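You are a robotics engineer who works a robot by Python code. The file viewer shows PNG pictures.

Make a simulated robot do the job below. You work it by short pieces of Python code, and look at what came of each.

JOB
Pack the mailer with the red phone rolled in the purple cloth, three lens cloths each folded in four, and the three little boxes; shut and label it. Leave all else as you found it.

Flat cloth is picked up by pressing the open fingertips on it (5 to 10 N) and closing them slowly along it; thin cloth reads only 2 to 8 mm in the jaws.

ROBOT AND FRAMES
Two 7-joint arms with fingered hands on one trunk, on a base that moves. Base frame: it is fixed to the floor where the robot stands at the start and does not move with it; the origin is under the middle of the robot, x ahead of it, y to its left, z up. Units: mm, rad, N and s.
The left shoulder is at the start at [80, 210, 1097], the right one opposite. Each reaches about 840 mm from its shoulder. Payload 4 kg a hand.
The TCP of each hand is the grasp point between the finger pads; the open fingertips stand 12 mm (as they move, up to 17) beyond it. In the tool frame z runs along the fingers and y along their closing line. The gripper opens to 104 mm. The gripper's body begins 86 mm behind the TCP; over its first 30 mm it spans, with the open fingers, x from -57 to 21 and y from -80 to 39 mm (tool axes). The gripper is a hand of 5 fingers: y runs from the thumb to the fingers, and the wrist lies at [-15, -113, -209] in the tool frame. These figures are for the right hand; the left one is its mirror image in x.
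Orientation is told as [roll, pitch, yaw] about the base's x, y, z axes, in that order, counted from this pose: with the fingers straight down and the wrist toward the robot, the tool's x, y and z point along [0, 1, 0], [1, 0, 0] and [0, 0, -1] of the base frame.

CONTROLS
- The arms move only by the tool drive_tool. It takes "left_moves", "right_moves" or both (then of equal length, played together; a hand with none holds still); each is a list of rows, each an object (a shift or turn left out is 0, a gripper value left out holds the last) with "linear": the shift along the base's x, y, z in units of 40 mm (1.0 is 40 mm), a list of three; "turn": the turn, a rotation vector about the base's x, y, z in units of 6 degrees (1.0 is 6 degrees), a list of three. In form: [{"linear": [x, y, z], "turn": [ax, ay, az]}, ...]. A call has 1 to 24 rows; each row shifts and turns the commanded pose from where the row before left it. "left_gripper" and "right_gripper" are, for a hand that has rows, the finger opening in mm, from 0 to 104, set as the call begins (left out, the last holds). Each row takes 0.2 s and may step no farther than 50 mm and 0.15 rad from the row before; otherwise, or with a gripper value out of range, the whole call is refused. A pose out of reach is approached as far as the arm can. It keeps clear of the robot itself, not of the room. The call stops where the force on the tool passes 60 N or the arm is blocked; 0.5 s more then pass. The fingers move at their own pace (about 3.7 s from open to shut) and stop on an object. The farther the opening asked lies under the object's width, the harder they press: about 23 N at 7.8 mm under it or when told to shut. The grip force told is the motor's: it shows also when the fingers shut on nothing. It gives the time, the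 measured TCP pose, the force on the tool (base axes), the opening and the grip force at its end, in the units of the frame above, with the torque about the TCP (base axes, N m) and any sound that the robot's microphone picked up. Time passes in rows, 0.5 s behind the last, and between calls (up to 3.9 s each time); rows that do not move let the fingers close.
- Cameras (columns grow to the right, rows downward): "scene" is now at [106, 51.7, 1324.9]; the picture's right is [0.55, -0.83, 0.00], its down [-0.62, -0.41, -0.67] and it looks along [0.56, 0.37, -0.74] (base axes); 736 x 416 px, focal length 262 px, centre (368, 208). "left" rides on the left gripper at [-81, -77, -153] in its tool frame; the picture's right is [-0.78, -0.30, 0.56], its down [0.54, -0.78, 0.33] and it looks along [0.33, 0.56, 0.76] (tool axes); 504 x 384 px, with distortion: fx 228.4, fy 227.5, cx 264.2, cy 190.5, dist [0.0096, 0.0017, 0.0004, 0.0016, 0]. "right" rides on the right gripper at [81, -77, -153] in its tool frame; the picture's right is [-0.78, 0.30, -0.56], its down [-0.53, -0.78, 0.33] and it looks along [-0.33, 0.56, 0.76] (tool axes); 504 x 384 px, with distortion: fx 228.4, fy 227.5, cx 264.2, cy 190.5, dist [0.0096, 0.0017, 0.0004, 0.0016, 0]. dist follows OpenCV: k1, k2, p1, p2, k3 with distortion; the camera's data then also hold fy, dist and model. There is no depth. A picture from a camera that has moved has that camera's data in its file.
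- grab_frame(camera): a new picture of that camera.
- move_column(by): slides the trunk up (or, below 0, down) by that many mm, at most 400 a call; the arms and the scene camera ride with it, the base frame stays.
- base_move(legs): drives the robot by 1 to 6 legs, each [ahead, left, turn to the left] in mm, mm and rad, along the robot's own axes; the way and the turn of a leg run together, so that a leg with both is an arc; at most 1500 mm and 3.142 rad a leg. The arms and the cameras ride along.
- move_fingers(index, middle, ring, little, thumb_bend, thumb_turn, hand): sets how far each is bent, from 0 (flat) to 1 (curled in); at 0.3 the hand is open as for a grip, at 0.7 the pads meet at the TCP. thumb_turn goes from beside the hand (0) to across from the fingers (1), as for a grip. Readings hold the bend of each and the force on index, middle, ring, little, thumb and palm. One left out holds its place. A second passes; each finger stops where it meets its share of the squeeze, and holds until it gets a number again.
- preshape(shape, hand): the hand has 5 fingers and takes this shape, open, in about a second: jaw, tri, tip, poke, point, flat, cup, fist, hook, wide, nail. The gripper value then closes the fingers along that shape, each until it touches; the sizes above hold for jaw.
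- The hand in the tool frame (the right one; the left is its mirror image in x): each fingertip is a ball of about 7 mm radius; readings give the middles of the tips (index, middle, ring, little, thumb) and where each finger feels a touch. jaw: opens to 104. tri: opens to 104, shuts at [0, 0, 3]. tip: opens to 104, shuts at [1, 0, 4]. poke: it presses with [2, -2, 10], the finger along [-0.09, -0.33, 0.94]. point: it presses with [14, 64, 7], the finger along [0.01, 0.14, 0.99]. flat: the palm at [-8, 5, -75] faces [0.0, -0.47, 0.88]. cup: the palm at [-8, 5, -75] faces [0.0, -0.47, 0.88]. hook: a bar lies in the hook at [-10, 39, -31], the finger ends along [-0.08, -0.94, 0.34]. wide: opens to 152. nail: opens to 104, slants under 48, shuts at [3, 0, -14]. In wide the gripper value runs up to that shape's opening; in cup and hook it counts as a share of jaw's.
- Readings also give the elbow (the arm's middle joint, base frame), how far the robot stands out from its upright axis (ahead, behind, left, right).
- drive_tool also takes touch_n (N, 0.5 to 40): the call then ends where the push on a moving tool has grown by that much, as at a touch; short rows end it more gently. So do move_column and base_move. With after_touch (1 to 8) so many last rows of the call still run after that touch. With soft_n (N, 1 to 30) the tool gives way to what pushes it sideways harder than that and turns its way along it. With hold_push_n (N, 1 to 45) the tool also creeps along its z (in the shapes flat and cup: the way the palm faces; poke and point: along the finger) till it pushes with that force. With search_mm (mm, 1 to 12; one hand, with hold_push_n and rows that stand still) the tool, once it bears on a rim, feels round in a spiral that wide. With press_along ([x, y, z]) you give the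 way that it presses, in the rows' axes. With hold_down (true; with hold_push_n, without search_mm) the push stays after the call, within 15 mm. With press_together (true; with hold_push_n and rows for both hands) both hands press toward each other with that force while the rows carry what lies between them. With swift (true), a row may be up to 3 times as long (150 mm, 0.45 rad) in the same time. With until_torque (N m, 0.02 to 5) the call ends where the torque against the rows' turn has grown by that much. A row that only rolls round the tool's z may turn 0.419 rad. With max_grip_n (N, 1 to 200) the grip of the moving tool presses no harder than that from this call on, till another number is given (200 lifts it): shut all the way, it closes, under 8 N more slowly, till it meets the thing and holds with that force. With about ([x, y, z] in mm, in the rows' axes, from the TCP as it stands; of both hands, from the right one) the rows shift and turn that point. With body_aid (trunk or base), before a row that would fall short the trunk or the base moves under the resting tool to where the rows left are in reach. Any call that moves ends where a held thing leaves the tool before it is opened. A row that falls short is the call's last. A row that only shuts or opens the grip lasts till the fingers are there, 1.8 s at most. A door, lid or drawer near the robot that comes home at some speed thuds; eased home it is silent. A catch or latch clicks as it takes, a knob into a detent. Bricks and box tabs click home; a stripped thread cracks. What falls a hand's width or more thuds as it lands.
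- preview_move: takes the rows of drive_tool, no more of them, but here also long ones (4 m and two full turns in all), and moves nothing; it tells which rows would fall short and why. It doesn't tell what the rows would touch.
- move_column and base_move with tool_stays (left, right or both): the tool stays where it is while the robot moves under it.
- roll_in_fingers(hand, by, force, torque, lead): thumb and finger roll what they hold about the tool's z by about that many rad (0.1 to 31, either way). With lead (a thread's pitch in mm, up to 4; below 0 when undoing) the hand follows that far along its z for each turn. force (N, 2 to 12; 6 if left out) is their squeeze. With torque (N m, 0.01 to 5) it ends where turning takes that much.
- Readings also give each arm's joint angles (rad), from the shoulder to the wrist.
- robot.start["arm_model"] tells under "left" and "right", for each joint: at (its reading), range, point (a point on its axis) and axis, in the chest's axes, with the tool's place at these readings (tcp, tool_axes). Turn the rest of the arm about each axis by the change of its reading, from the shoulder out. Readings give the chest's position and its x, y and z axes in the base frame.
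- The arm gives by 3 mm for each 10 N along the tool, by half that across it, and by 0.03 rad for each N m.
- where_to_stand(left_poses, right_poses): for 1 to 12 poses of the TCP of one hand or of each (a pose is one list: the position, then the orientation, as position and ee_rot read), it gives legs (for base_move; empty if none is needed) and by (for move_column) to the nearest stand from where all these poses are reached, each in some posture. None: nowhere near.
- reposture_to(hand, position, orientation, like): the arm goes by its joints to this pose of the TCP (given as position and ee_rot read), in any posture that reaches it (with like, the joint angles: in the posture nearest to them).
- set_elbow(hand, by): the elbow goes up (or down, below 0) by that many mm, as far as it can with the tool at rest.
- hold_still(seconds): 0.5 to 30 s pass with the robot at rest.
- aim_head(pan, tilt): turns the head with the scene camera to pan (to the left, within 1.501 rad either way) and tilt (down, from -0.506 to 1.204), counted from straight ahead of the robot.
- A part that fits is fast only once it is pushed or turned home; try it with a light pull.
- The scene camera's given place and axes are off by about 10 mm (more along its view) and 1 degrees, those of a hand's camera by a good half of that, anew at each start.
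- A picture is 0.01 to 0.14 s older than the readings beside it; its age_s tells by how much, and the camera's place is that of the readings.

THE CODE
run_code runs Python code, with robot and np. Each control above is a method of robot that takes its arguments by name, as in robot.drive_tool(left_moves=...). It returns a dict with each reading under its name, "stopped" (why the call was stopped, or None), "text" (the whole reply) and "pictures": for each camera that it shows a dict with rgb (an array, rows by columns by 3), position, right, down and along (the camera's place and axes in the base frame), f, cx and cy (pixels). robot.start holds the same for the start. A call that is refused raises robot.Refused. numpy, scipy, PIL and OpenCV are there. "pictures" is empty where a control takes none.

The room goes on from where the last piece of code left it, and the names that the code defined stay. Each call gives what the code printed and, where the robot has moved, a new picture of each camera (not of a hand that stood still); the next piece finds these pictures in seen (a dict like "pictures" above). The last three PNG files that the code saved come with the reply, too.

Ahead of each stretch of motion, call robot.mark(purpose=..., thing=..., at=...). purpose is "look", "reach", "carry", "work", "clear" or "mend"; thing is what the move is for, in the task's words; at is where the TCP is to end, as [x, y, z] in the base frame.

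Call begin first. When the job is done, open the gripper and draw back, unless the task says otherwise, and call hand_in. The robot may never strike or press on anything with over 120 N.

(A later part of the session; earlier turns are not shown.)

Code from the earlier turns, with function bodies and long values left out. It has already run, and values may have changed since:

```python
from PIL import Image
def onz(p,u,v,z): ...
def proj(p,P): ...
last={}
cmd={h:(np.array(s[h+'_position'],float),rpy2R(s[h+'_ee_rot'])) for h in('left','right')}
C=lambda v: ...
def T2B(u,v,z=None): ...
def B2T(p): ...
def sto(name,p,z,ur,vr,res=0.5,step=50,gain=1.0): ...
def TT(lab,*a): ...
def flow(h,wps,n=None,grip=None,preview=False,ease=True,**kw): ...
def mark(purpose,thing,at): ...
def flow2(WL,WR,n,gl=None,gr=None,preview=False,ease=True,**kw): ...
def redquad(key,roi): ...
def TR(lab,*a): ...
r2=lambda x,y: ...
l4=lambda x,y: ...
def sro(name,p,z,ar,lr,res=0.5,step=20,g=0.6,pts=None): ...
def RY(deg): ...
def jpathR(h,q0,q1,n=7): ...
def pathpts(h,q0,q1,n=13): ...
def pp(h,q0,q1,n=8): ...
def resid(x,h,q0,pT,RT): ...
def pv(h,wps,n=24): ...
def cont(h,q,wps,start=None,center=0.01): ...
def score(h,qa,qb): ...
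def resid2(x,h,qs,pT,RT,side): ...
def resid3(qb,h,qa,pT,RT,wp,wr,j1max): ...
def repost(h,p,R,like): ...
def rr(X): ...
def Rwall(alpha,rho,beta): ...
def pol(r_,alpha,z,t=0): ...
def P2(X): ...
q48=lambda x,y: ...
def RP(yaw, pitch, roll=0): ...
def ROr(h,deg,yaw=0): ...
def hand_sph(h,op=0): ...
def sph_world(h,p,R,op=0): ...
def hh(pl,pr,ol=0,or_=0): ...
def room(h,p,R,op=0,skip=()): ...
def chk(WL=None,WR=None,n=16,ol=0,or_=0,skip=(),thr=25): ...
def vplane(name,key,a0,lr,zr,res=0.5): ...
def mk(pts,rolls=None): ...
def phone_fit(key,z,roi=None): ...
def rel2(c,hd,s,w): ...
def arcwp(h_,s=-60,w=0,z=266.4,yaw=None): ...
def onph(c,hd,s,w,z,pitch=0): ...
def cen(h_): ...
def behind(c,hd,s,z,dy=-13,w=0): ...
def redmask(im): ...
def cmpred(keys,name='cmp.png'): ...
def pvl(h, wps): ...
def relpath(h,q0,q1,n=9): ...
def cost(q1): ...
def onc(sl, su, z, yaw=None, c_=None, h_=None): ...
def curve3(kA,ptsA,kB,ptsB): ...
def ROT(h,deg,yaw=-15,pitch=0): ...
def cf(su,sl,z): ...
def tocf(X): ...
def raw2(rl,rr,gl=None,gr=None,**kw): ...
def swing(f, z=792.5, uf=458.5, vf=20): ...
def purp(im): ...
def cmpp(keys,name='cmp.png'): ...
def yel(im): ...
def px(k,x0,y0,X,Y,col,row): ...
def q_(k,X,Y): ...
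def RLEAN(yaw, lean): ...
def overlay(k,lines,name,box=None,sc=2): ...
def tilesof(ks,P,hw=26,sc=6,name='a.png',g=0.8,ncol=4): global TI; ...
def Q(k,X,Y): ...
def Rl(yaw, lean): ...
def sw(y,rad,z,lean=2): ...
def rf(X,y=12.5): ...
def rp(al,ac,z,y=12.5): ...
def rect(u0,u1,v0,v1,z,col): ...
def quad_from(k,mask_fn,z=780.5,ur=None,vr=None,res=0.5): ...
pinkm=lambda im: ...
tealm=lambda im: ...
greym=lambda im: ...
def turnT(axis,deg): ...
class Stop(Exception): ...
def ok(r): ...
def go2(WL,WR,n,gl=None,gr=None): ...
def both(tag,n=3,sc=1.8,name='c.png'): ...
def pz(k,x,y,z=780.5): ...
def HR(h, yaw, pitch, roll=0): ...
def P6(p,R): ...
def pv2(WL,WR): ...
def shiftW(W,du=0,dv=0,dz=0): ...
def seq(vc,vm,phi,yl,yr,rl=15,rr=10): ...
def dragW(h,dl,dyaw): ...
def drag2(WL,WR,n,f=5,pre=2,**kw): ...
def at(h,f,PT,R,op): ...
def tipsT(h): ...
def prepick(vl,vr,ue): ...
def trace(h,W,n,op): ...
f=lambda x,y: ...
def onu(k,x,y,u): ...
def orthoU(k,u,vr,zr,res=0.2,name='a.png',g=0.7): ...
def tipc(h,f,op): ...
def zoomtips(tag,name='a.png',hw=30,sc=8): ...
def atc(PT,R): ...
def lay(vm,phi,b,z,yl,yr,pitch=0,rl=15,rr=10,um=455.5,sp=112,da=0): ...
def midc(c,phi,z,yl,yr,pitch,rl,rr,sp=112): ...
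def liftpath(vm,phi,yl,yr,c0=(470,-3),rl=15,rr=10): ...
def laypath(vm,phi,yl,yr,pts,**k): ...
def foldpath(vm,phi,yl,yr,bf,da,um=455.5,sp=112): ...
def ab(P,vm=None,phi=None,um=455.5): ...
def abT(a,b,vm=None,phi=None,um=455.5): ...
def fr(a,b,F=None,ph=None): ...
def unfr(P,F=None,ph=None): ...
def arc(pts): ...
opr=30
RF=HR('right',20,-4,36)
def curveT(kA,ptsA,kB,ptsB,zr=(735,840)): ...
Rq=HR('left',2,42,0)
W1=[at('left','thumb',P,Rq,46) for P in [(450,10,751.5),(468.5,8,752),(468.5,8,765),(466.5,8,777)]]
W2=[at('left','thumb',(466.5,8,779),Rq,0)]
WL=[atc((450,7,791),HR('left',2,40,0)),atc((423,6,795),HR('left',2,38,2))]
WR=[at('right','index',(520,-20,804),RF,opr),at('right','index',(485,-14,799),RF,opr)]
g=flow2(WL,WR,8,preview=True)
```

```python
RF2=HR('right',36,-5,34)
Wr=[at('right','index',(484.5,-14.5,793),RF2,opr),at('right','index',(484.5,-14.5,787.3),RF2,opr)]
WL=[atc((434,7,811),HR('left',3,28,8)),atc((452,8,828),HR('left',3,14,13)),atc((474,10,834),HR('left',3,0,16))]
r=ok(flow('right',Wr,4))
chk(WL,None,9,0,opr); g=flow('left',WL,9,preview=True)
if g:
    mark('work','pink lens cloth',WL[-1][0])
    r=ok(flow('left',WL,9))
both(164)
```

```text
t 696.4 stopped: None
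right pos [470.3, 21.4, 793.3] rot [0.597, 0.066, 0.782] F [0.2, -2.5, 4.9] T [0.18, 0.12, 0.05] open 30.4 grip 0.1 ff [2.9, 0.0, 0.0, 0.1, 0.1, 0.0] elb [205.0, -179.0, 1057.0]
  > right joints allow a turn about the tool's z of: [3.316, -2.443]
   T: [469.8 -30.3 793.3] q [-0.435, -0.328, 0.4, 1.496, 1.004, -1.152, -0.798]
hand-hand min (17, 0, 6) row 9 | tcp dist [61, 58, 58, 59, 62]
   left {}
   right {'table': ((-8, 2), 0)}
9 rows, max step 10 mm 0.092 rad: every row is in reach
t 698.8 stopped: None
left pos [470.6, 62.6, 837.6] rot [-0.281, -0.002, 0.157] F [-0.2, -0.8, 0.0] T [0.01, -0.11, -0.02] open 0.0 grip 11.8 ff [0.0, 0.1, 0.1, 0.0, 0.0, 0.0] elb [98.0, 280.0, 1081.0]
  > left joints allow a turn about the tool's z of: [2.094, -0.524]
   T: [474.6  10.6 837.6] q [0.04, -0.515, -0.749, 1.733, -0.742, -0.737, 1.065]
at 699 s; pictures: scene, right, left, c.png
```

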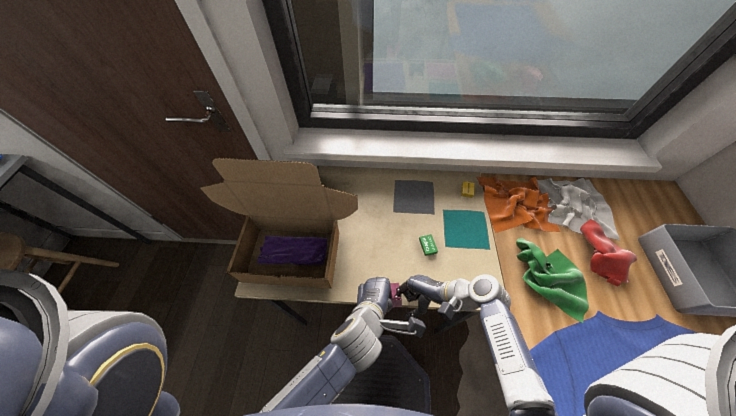

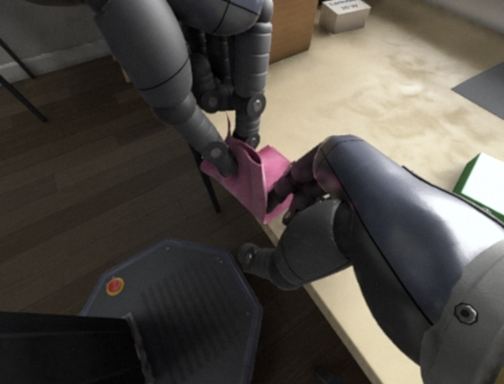

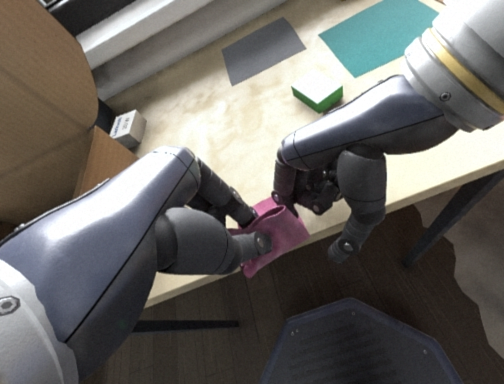

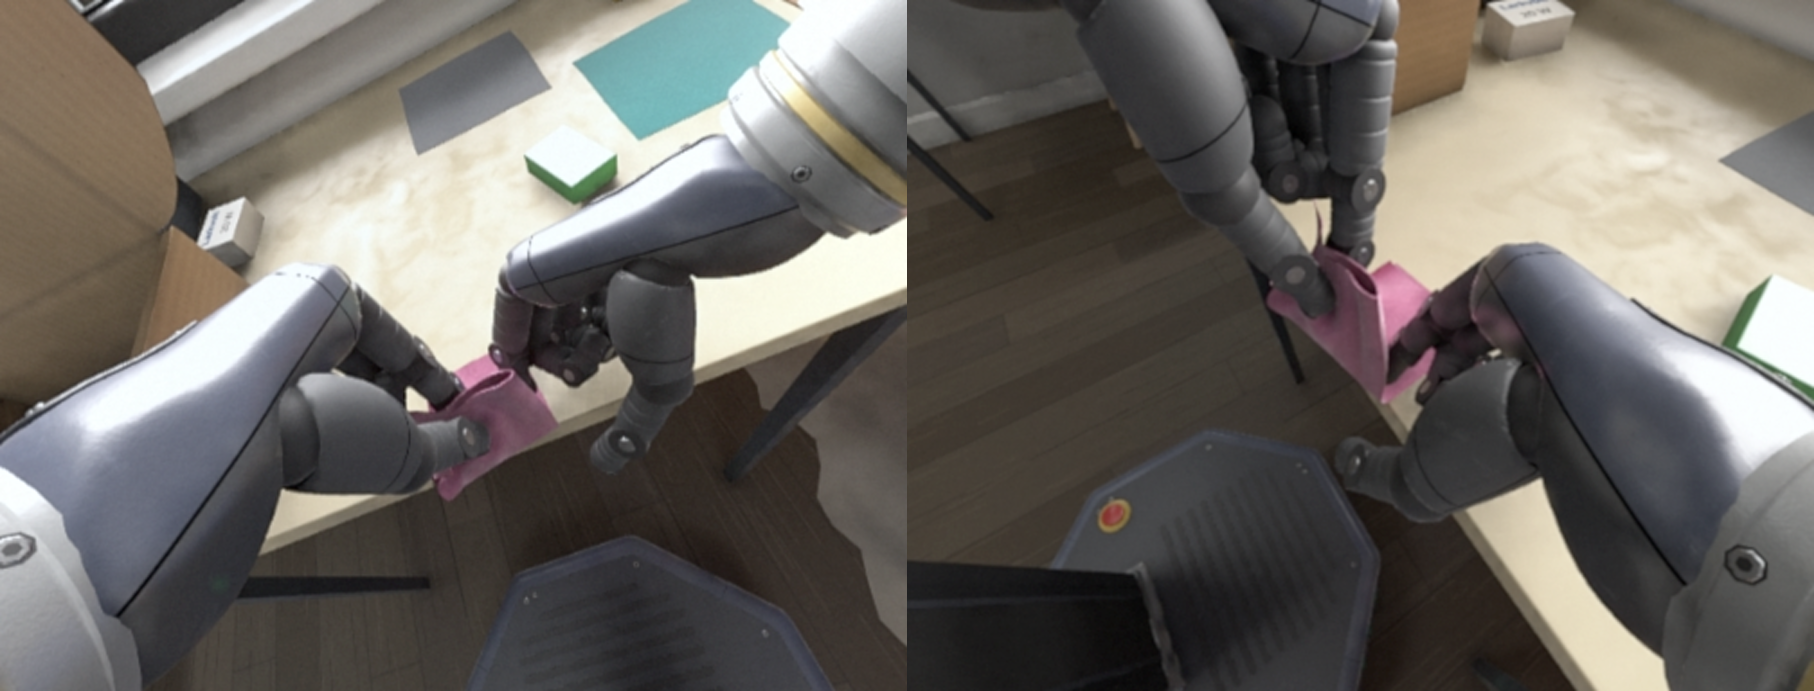

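```python
TT('kink',('L164',*f(557,428)),('R164',*f(1384-907,403)))
TT('open side',('L164',*f(447,499)),('R164',*f(1268-907,298)))
TT('tube top',('L164',*f(514,372)),('R164',*f(1377-907,291)))
print(pz('R164',*f(1392-907,263),782),tipsT('right'),tipsT('left'))
```

```text
kink [478.8 -23.2 774.1] [0.4, 0.4]
open side [453.6  38.  810.5] [0.7, 0.7]
tube top [478.2 -18.5 859. ] [0.5, 0.5]
[530.2  45.6 782. ] (array([485. , -14. , 788.9]), array([450.6, -43.3, 792.3])) (array([481.8,   9.5, 832.6]), array([467.8,  10.2, 833.8]))
at 699 s; pictures: none, as the robot has not moved
```

```python
r=ok(flow('left',[atc((481,10,824),HR('left',3,-8,16))],3))
WL=[atc((485,10,819),HR('left',3,-13,15)),atc((494,10,811),HR('left',3,-22,12))]
WR=[at('right','index',(484,-18,791.5),RF2,opr),at('right','index',(484,-52,803),RF2,opr)]
chk(WL,WR,6,0,opr); g=flow2(WL,WR,6,preview=True)
if g: r=ok(flow2(WL,WR,6))
both(165); sto('a.png',C('R165'),784,(420,620),(-60,120),0.25,20)
```

```text
t 700.0 stopped: None
left pos [478.6, 63.4, 827.2] rot [-0.284, 0.133, 0.12] F [-0.3, 0.8, 1.2] T [-0.17, 0.0, -0.14] open 0.0 grip 12.4 ff [0.1, 0.1, 0.0, 0.1, 0.1, 0.0] elb [130.0, 285.0, 1063.0]
  > left joints allow a turn about the tool's z of: [3.84, -2.793]
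   T: [482.7  10.5 827.2] q [0.035, -0.393, -0.724, 1.716, -0.45, -0.871, 0.892]
hand-hand min (5, 0, 6) row 1 | tcp dist [56, 59, 72, 84]
   left {'table': ((18, 1), 6)}
   right {'table': ((-8, 2), 0)}
max step 9 mm 0.054 rad: every row is in reach
t 701.8 stopped: None
left pos [492.2, 65.0, 814.7] rot [-0.23, 0.372, 0.079] F [1.7, -0.3, 0.5] T [0.07, 0.13, 0.1] open 0.0 grip 11.4 ff [0.0, 0.1, 0.0, 0.0, 0.0, 0.0] elb [206.0, 295.0, 1039.0]
right pos [473.3, -16.4, 806.4] rot [0.597, 0.077, 0.782] F [-1.1, -0.1, 1.0] T [-0.29, 0.1, -0.09] open 29.2 grip 0.0 ff [0.1, 0.0, 0.0, 0.0, 0.0, 0.0] elb [203.0, -180.0, 1058.0]
  > left joints allow a turn about the tool's z of: [3.491, -2.443]
  > right joints allow a turn about the tool's z of: [2.269, -1.047]
   left T: [496.4  10.6 814.7] q [0.075, -0.126, -0.796, 1.604, -0.127, -1.178, 0.808]
   right T: [468.6 -68.2 806.4] q [-0.45, -0.342, 0.539, 1.532, 1.014, -1.274, -0.836]
at 702 s; pictures: scene, right, left, c.png, a.png
```

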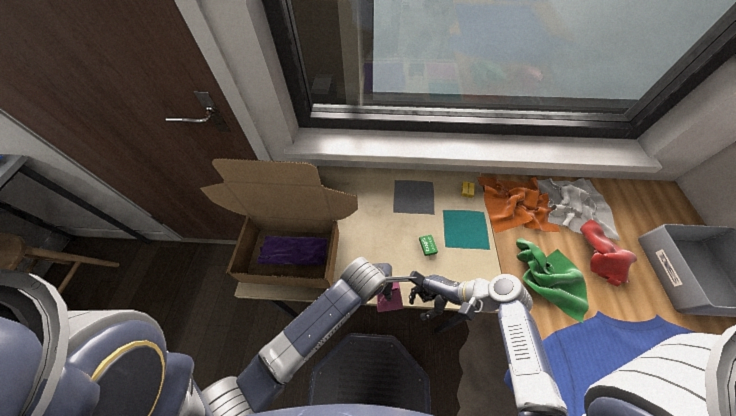

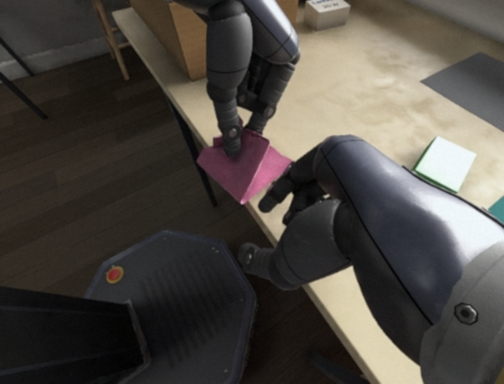

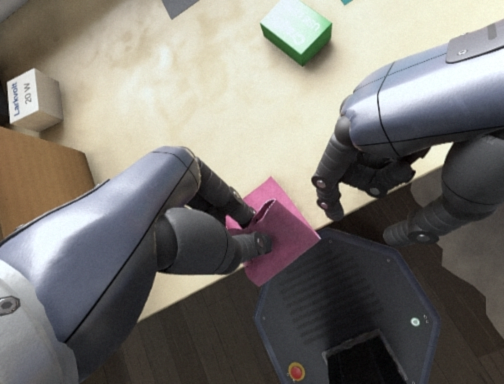

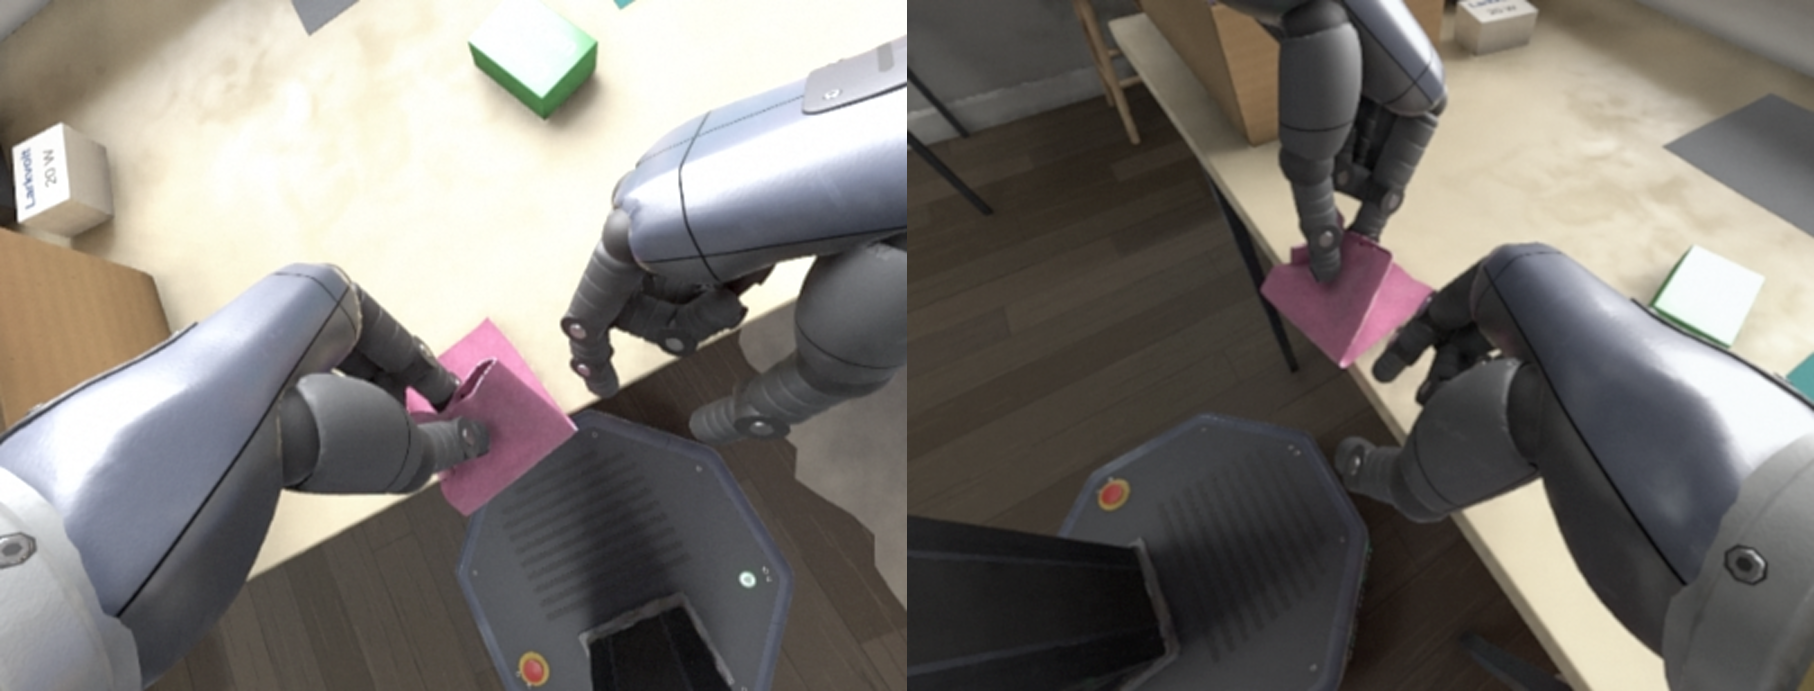

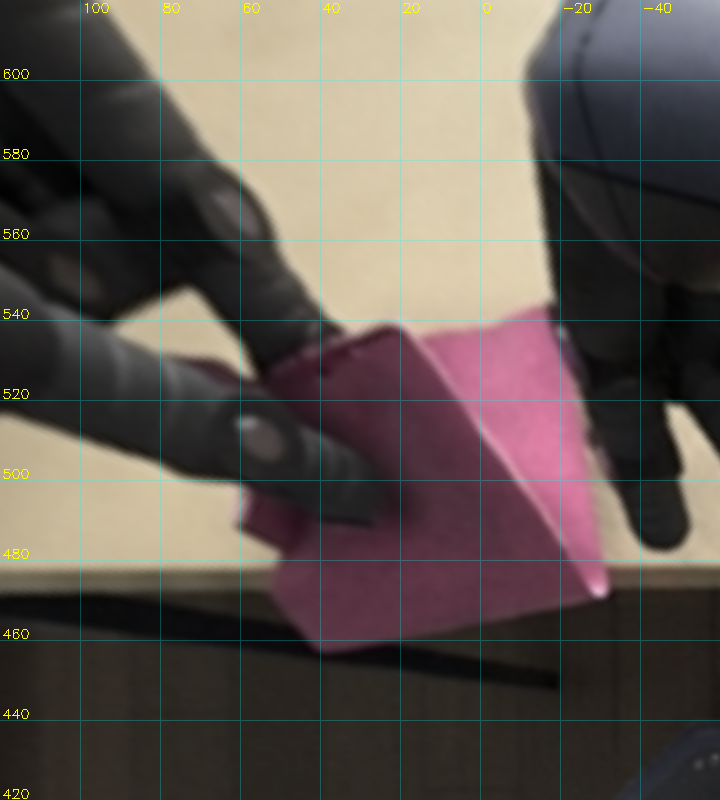

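```python
print(tipsT('left'))
W1=[at('left','thumb',(490,11,812),HR('left',6,-14,11),24),at('left','thumb',(492,12,809),HR('left',8,-4,10),44)]
W2=[at('left','thumb',(498,13,802),HR('left',9,3,8),44),at('left','thumb',(501,14,793),HR('left',10,10,6),44)]
chk(W1+W2,None,12,44,opr); g=flow('left',W1+W2,14,preview=True)
if g:
    r=ok(flow('left',W1,8,grip=44,ease=False))
    if not r['stopped']: r=ok(flow('left',W2,5))
    print(tipsT('left')); both(166); sto('a.png',C('R166'),786,(420,620),(-60,120),0.25,20)
```

```text
(array([501.1,   9.3, 807.4]), array([488.6,  11. , 813.6]))
hand-hand min (14, 25, 25) row 11 | tcp dist [84, 88, 93, 99, 103, 106, 107]
   left {'table': ((5, 4), 12)}
   right {'table': ((3, 2), 0)}
14 rows, max step 5 mm 0.048 rad: every row is in reach
t 704.0 stopped: None
left pos [516.2, 73.8, 810.1] rot [-0.18, 0.068, 0.232] F [1.4, 0.3, 1.1] T [-0.18, 0.17, -0.04] open 45.8 grip 0.0 ff [0.0, 0.0, 0.1, 0.0, 0.0, 0.1] elb [176.0, 294.0, 1046.0]
  > left joints allow a turn about the tool's z of: [4.014, -1.92]
   T: [521.2  16.7 810.1] q [0.037, -0.232, -0.841, 1.574, -0.618, -0.977, 1.169]
t 705.4 stopped: None
left pos [523.5, 78.1, 802.0] rot [-0.11, -0.175, 0.3] F [-0.2, 0.0, 0.9] T [0.01, -0.05, -0.11] open 45.8 grip 0.0 ff [0.0, 0.0, 0.0, 0.0, 0.0, 0.0] elb [183.0, 299.0, 1045.0]
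  > left joints allow a turn about the tool's z of: [4.014, -1.571]
   T: [528.9  20.2 802. ] q [0.003, -0.216, -0.974, 1.426, -1.04, -1.03, 1.578]
(array([557.7,  24.8, 802.8]), array([499.3,  13.7, 794. ]))
at 705 s; pictures: scene, left, c.png, a.png
```

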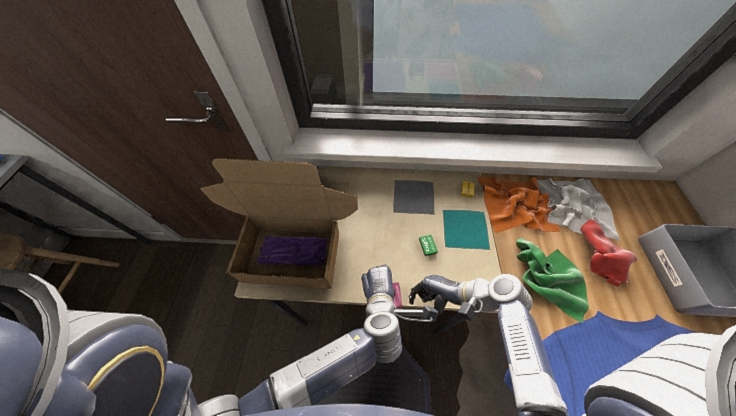

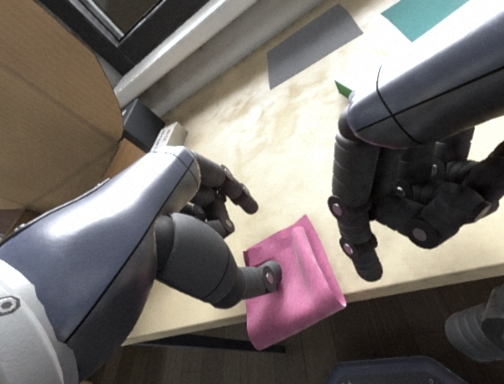

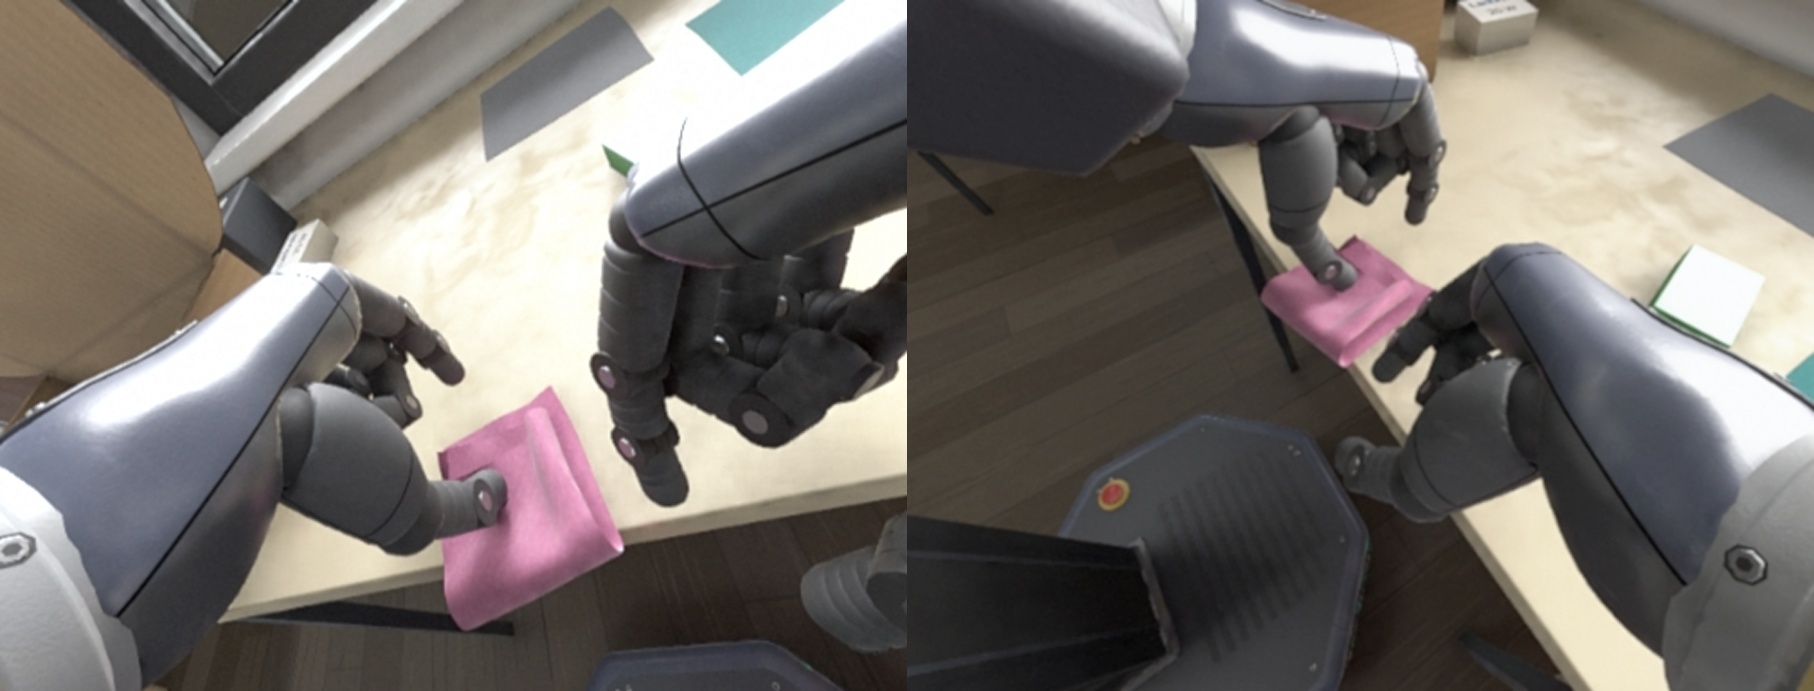

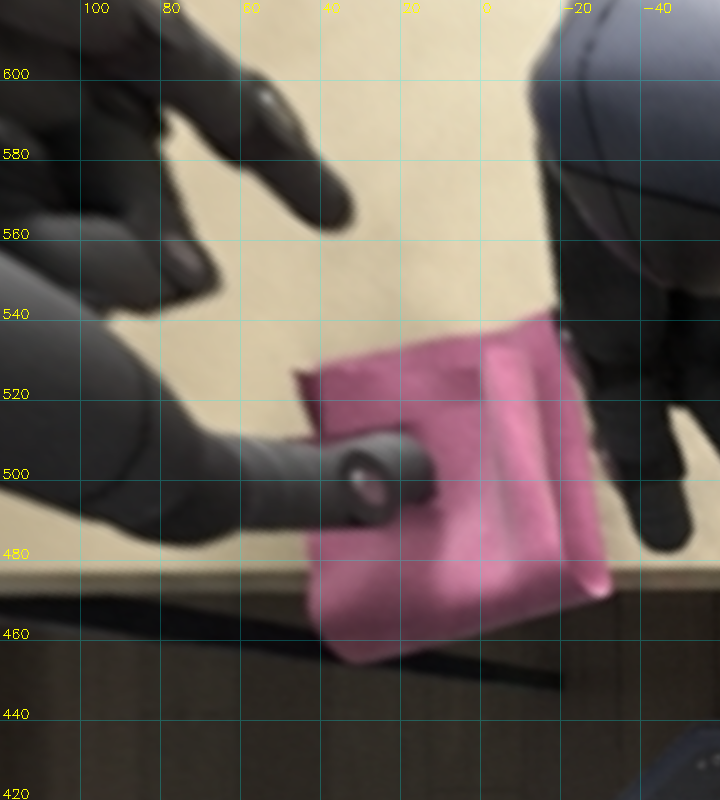

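```python
Rq=HR('left',12,42,0); op=52
WL=[at('left','thumb',(494,14,815),HR('left',10,14,5),op),at('left','thumb',(452,12,812),HR('left',11,30,2),op),at('left','thumb',(438,9,790),HR('left',12,40,0),op),at('left','thumb',(446,9,764),Rq,op)]
WR=[(cmd['right'][0]+T2B(30,-40,20),HR('right',45,-5,25)),(T2B(540,-130,850),HR('right',55,0,15))]
chk(WL,WR,13,op,opr); g=flow2(WL,WR,13,preview=True)
if g:
    mark('reach','pink lens cloth',WL[-1][0])
    r=go2(WL,WR,13,gl=op)
    print(tipsT('left')); both(167)
    Image.fromarray(orthoU('L167',462,(-45,65),(755,815),res=0.1,name=None)).save('b.png')
```

```text
hand-hand min (12, 25, 25) row 1 | tcp dist [107, 114, 120, 128, 139, 154, 168]
   left {'table': ((4, 4), 0)}
   right {'table': ((3, 2), 0)}
max step 14 mm 0.053 rad: every row is in reach
t 709.0 stopped: None
left pos [463.3, 66.0, 788.9] rot [0.002, -0.73, 0.312] F [0.4, 0.7, -0.7] T [0.15, -0.24, -0.15] open 50.5 grip 0.1 ff [0.0, 0.0, 0.0, 0.1, 0.1, 0.0] elb [178.0, 243.0, 1050.0]
right pos [550.1, -70.1, 849.2] rot [0.265, 0.0, 1.063] F [-0.1, -1.7, 0.8] T [0.01, 0.22, 0.04] open 29.2 grip 0.1 ff [0.1, 0.0, 0.0, 0.0, 0.0, 0.0] elb [260.0, -141.0, 1039.0]
  > left joints allow a turn about the tool's z of: [0.349, -0.873]
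  > right joints allow a turn about the tool's z of: [2.618, -0.698]
   left T: [467.7  14.8 788.9] q [0.632, -0.326, -1.773, 0.752, -1.803, -1.494, 2.274]
   right T: [ 539.1 -130.   849.2] q [-0.501, -0.11, 0.826, 1.609, 0.77, -1.566, -1.199]
(array([494.5,  19.8, 807.2]), array([445.8,  10.3, 764.6]))
at 709 s; pictures: scene, right, left, c.png, b.png
```

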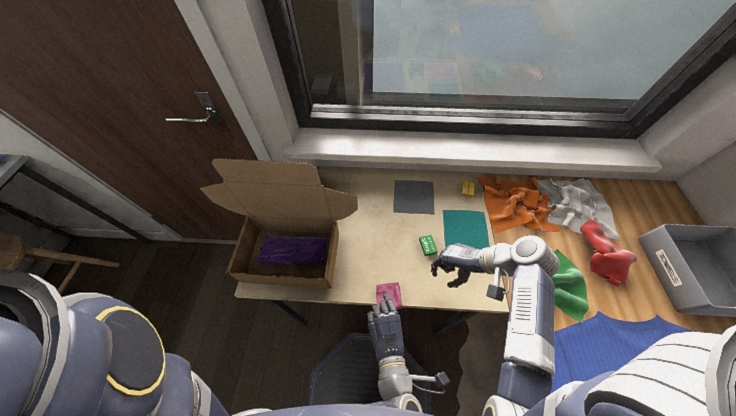

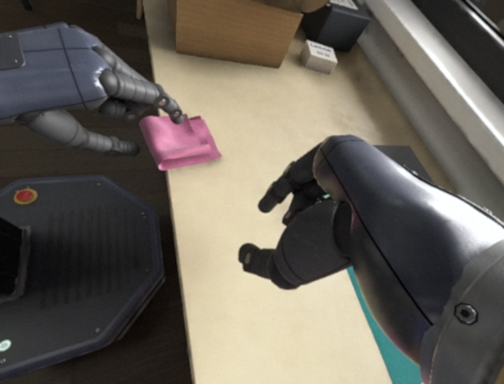

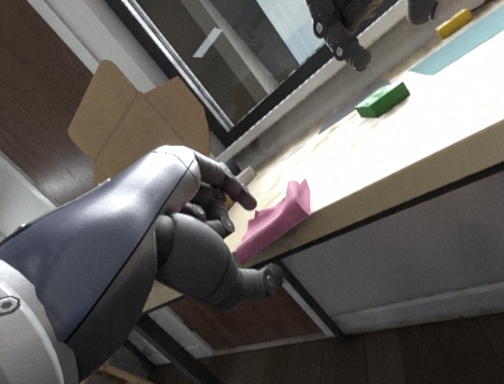

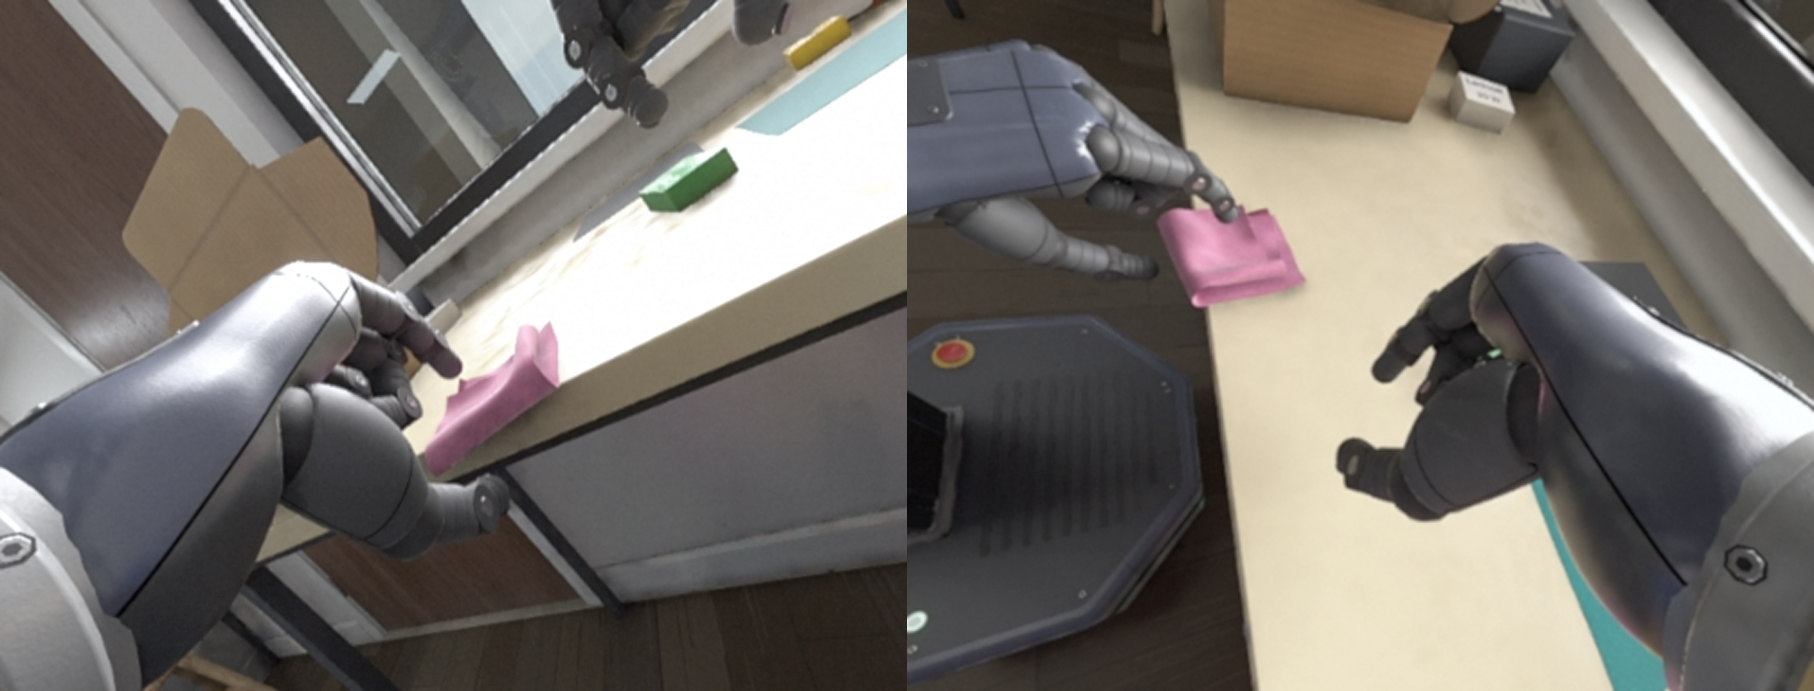

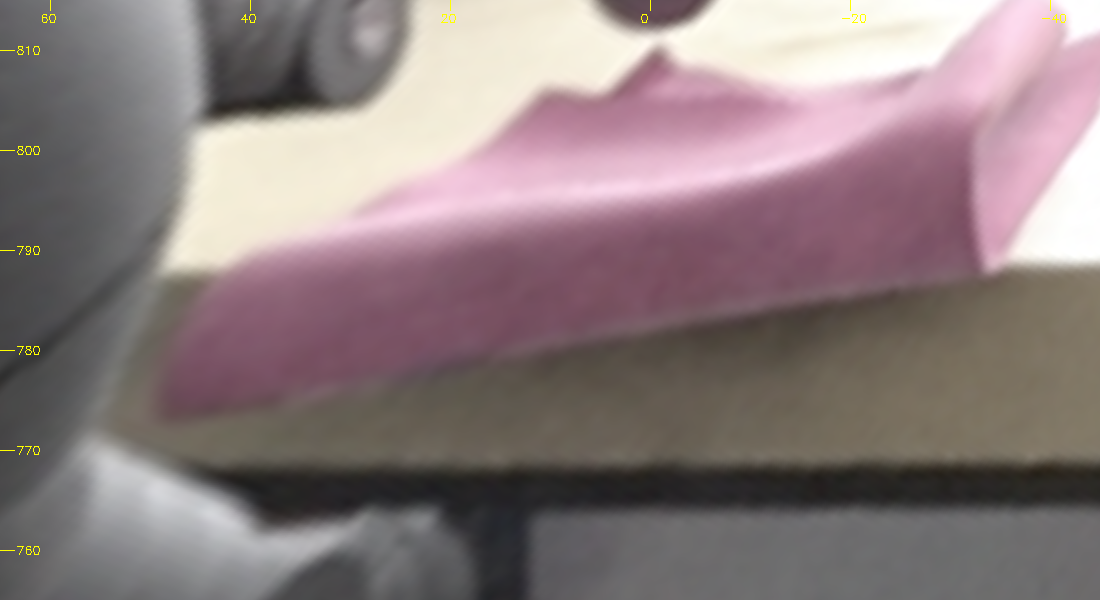

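```python
W1=[at('left','thumb',P,Rq,52) for P in [(460,12,764),(468.5,14,767),(468.5,14,775)]]
W2=[at('left','thumb',(468,14,778),Rq,0)]
print(pvl('left',W1+W2))
mark('reach','pink lens cloth',W2[-1][0])
r=ok(flow('left',W1,5))
r=ok(flow('left',W2,10,grip=0,ease=False,max_grip_n=12)); print(tipsT('left'))
both(168); zoomtips(168,hw=45,sc=5)
CW=[atc((476,15,800),Rq),atc((492,25,855),HR('left',5,36)),atc((525,95,938),HR('left',-32,28)),atc((578,210,958),HR('left',-76,24)),atc((603,238,925),HR('left',-90,22))]
DW=[atc((605,236,860),HR('left',-90,22)),atc((605,250,836),HR('left',-90,24)),atc((605,264,820),HR('left',-90,26))]
chk(CW+DW,None,24,0,opr); print(pvl('left',CW+DW))
```

```text
every row is in reach
t 710.3 stopped: None
left pos [485.8, 72.8, 800.1] rot [0.002, -0.73, 0.312] F [-0.1, -0.8, -0.2] T [0.21, 0.0, 0.06] open 50.5 grip 0.1 ff [0.1, 0.1, 0.0, 0.0, 0.0, 0.0] elb [185.0, 256.0, 1046.0]
  > left joints allow a turn about the tool's z of: [0.175, -1.047]
   T: [490.9  19.1 800.1] q [0.576, -0.279, -1.735, 0.85, -1.756, -1.461, 2.208]
t 712.8 stopped: None
left pos [466.2, 66.7, 787.7] rot [0.0, -0.731, 0.312] F [0.0, 0.4, 2.0] T [0.22, -0.39, 0.04] open 0.0 grip 0.1 ff [0.0, 0.0, 0.0, 0.1, 0.0, 0.0] elb [179.0, 242.0, 1050.0]
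  > left joints allow a turn about the tool's z of: [0.349, -0.873]
   T: [470.7  15.1 787.7] q [0.648, -0.326, -1.775, 0.745, -1.813, -1.487, 2.279]
(array([479.1,  16.2, 788.4]), array([464.8,  13.4, 777.9]))
hand-hand min (107, 7, 7) row 2 | tcp dist [173, 160, 173, 197, 225, 251, 281, 313, 344, 371, 382, 376, 402]
   left {'back': ((21, 12), 23), 'lid': ((8, 24), 21), 'dustL': ((8, 24), 22), 'table': ((0, 0), 0)}
   right {}
left hand would fall short: row 6, 7, 8 (row 6: joint 1 at its end (1 is at the shoulder); short by 31.0 mm and 0.0 rad; another posture of the arm reaches the last pose; with body_aid the robot looks for a place from which the rows are in reach)
at 714 s; pictures: scene, left, c.png, a.png
```

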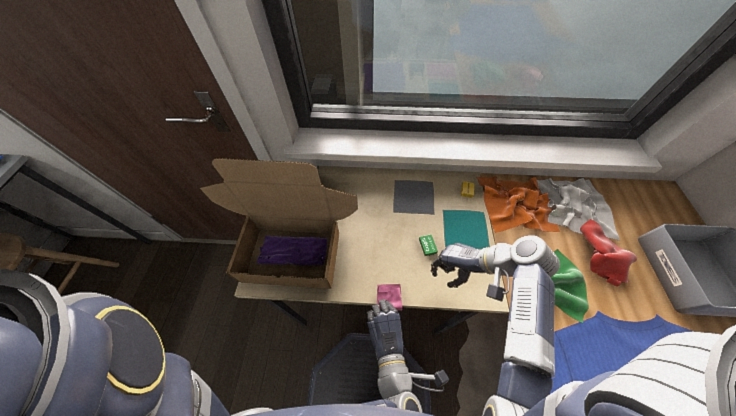

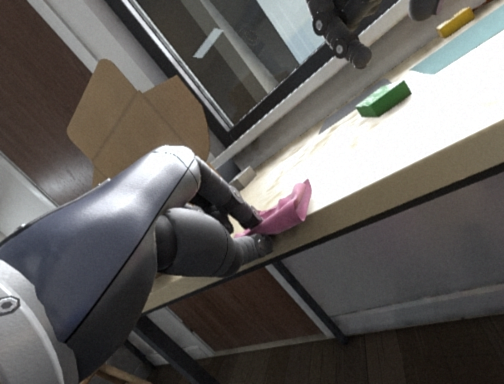

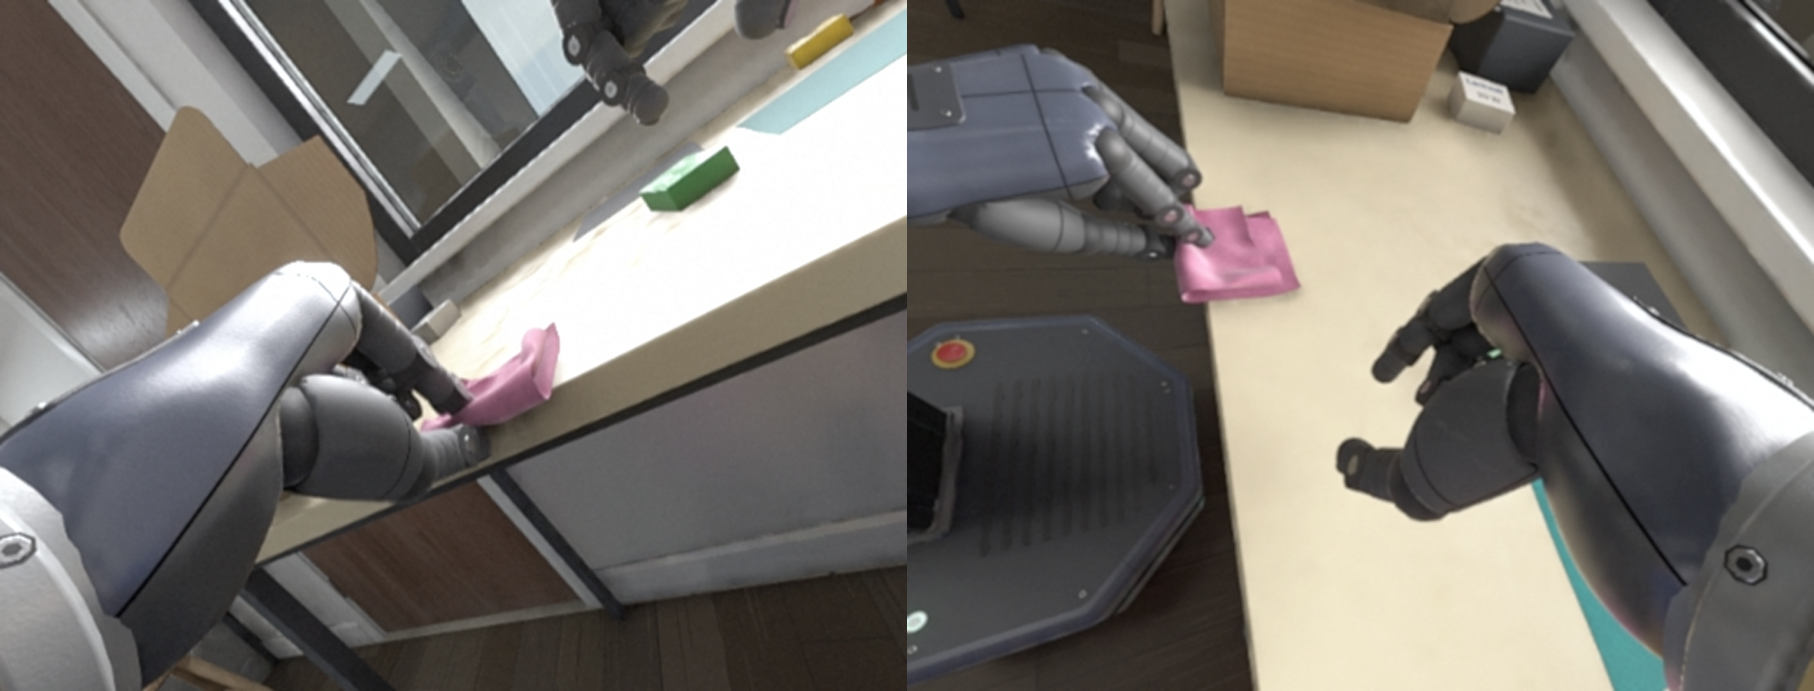

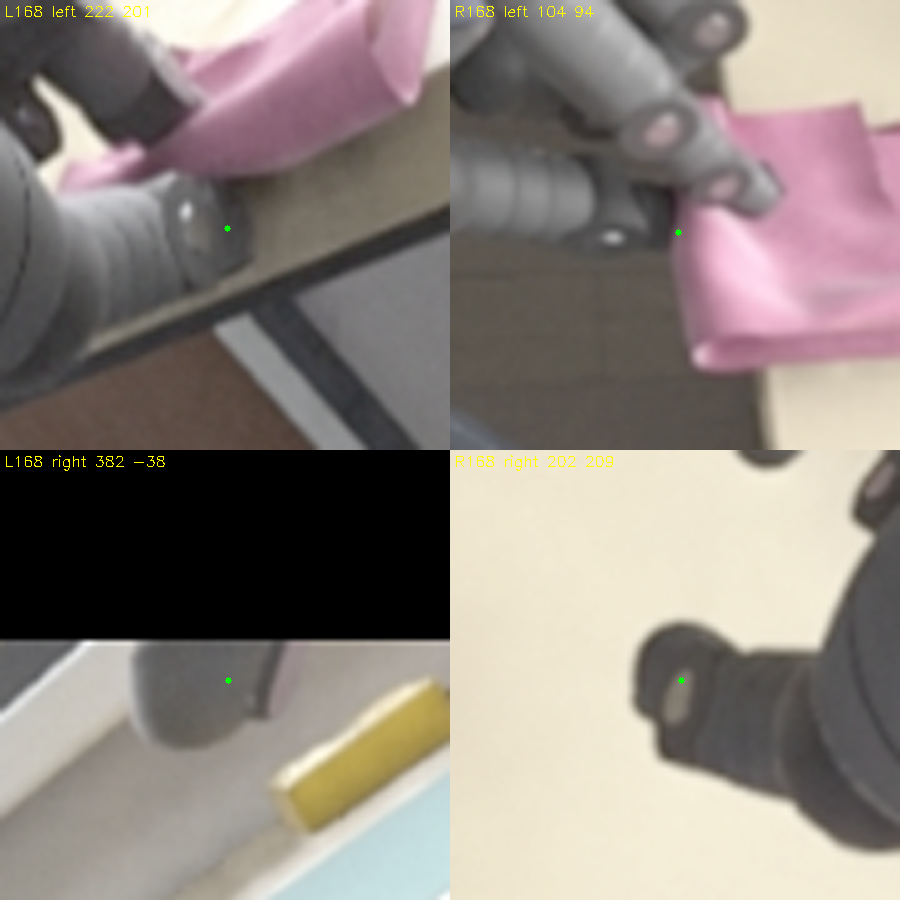

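```python
print(hand_sph('left',0)[20:])
def carry(yaw,pitch,u,v,ro=0):
    CW=[atc((476,15,800),Rq),atc((492,25,855),HR('left',5,36)),atc((525,95,938),HR('left',yaw*0.35,28)),atc((u-25,v-45,958),HR('left',yaw*0.85,pitch,ro)),atc((u,v-26,925),HR('left',yaw,pitch-3,ro))]
    d=np.array([np.cos(np.radians(yaw)),np.sin(np.radians(yaw))]); c=np.array([u,v])
    CW[-1]=atc((*(c+26*d),925),HR('left',yaw,pitch-3,ro))
    DW=[atc((*(c+28*d),860),HR('left',yaw,pitch-3,ro)),atc((*(c+14*d),836),HR('left',yaw,pitch-1,ro)),atc((*c,820),HR('left',yaw,pitch,ro))]
    return CW,DW
for yaw,pitch,u,v in ((-90,26,600,264),(-80,26,598,264),(-70,26,595,264),(-80,15,598,264),(-90,15,600,264)):
    CW,DW=carry(yaw,pitch,u,v); print(yaw,pitch,pvl('left',CW+DW)[:200]); print('    ',pv('left',CW+DW)); chk(CW+DW,None,24,0,opr,skip=('table',))
```

```text
[[  33.  -30. -125.   23.]
 [  -3.  -38.  -68.   23.]
 [  15.  -52. -145.   36.]
 [  15.  -78. -172.   42.]
 [  15. -113. -209.   52.]
 [ -81.  -77. -153.   29.]
 [ -45.  -77. -162.   14.]]
-90 26 left hand would fall short: row 6, 7, 8 (row 6: joint 1 at its end (1 is at the shoulder); short by 16.0 mm and 0.0 rad; another posture of the arm reaches the last pose; with body_aid the robot looks
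     left hand would fall short: row 22, 23, 24 (row 22: joint 1 at its end (1 is at the shoulder); short by 26.0 mm and 0.017 rad; another posture of the arm reaches the last
hand-hand min (107, 7, 7) row 2 | tcp dist [173, 160, 173, 198, 226, 253, 286, 321, 354, 376, 381, 375, 401]
   left {'lid': ((13, 24), 20), 'dustL': ((13, 24), 21)}
   right {}
-80 26 every row is in reach
     every row is in reach
hand-hand min (107, 7, 7) row 2 | tcp dist [173, 160, 171, 195, 224, 252, 286, 322, 356, 378, 380, 377, 401]
   left {'back': ((24, 12), 22), 'lid': ((18, 13), 20)}
   right {}
-70 26 every row is in reach
     every row is in reach
hand-hand min (107, 7, 7) row 3 | tcp dist [173, 160, 168, 192, 221, 250, 285, 324, 358, 381, 380, 380, 400]
   left {'back': ((22, 12), 22), 'lid': ((14, 13), 21)}
   right {}
-80 15 left hand would fall short: row 4 (row 4: joint 2 at its end (1 is at the shoulder); short by 61.0 mm and 0.332 rad; another posture of the arm reaches the last pose; with body_aid the robot looks for
     left hand would fall short: row 14 (row 14: joint 2 at its end (1 is at the shoulder); short by 7.0 mm and 0.035 rad; another posture of the arm reaches the last pose; wi
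hand-hand min (107, 7, 7) row 2 | tcp dist [173, 160, 171, 196, 226, 254, 287, 322, 354, 377, 380, 376, 400]
   left {'back': ((22, 12), 22), 'rightw': ((24, 6), 22), 'lid': ((16, 13), 20), 'dustR': ((22, 13), 20)}
   right {}
-90 15 left hand would fall short: row 4, 7, 8 (row 4: joint 2 at its end (1 is at the shoulder); short by 72.0 mm and 0.419 rad; another posture of the arm reaches the last pose; with body_aid the robot loo
     left hand would fall short: row 14 (row 14: joint 2 at its end (1 is at the shoulder); short by 17.0 mm and 0.087 rad; another posture of the arm reaches the last pose; w
hand-hand min (107, 7, 7) row 2 | tcp dist [173, 160, 173, 199, 227, 255, 287, 321, 352, 375, 381, 374, 400]
   left {'rightw': ((24, 8), 22), 'lid': ((13, 24), 20), 'dustL': ((13, 24), 23)}
   right {}
at 714 s; pictures: scene
```

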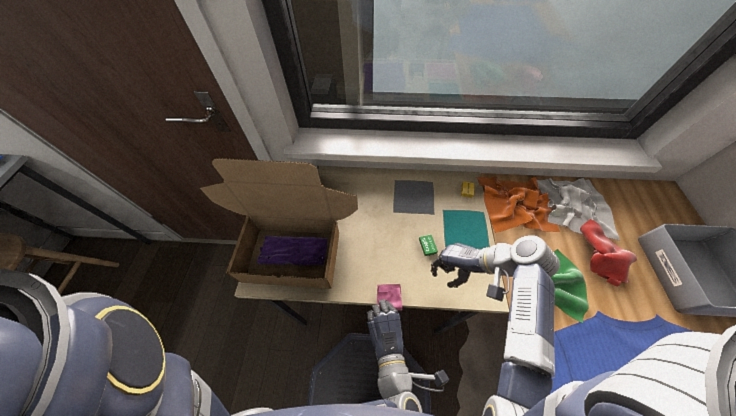

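```python
CW,DW=carry(-80,26,601,264)
mark('carry','pink lens cloth',DW[-1][0])
r=ok(flow('left',CW[:2],7)); both(169)
```

```text
t 715.4 stopped: None
left pos [483.8, 78.6, 858.5] rot [0.003, -0.627, 0.187] F [1.3, -0.9, 0.4] T [0.09, 0.09, 0.08] open 0.0 grip 12.0 ff [0.0, 0.0, 0.0, 0.1, 0.0, 0.0] elb [172.0, 324.0, 1050.0]
  > left joints allow a turn about the tool's z of: [1.047, -0.175]
   T: [489.5  25.  858.5] q [-0.293, -0.274, -0.993, 1.351, -1.578, -1.34, 1.881]
at 716 s; pictures: scene, left, c.png
```

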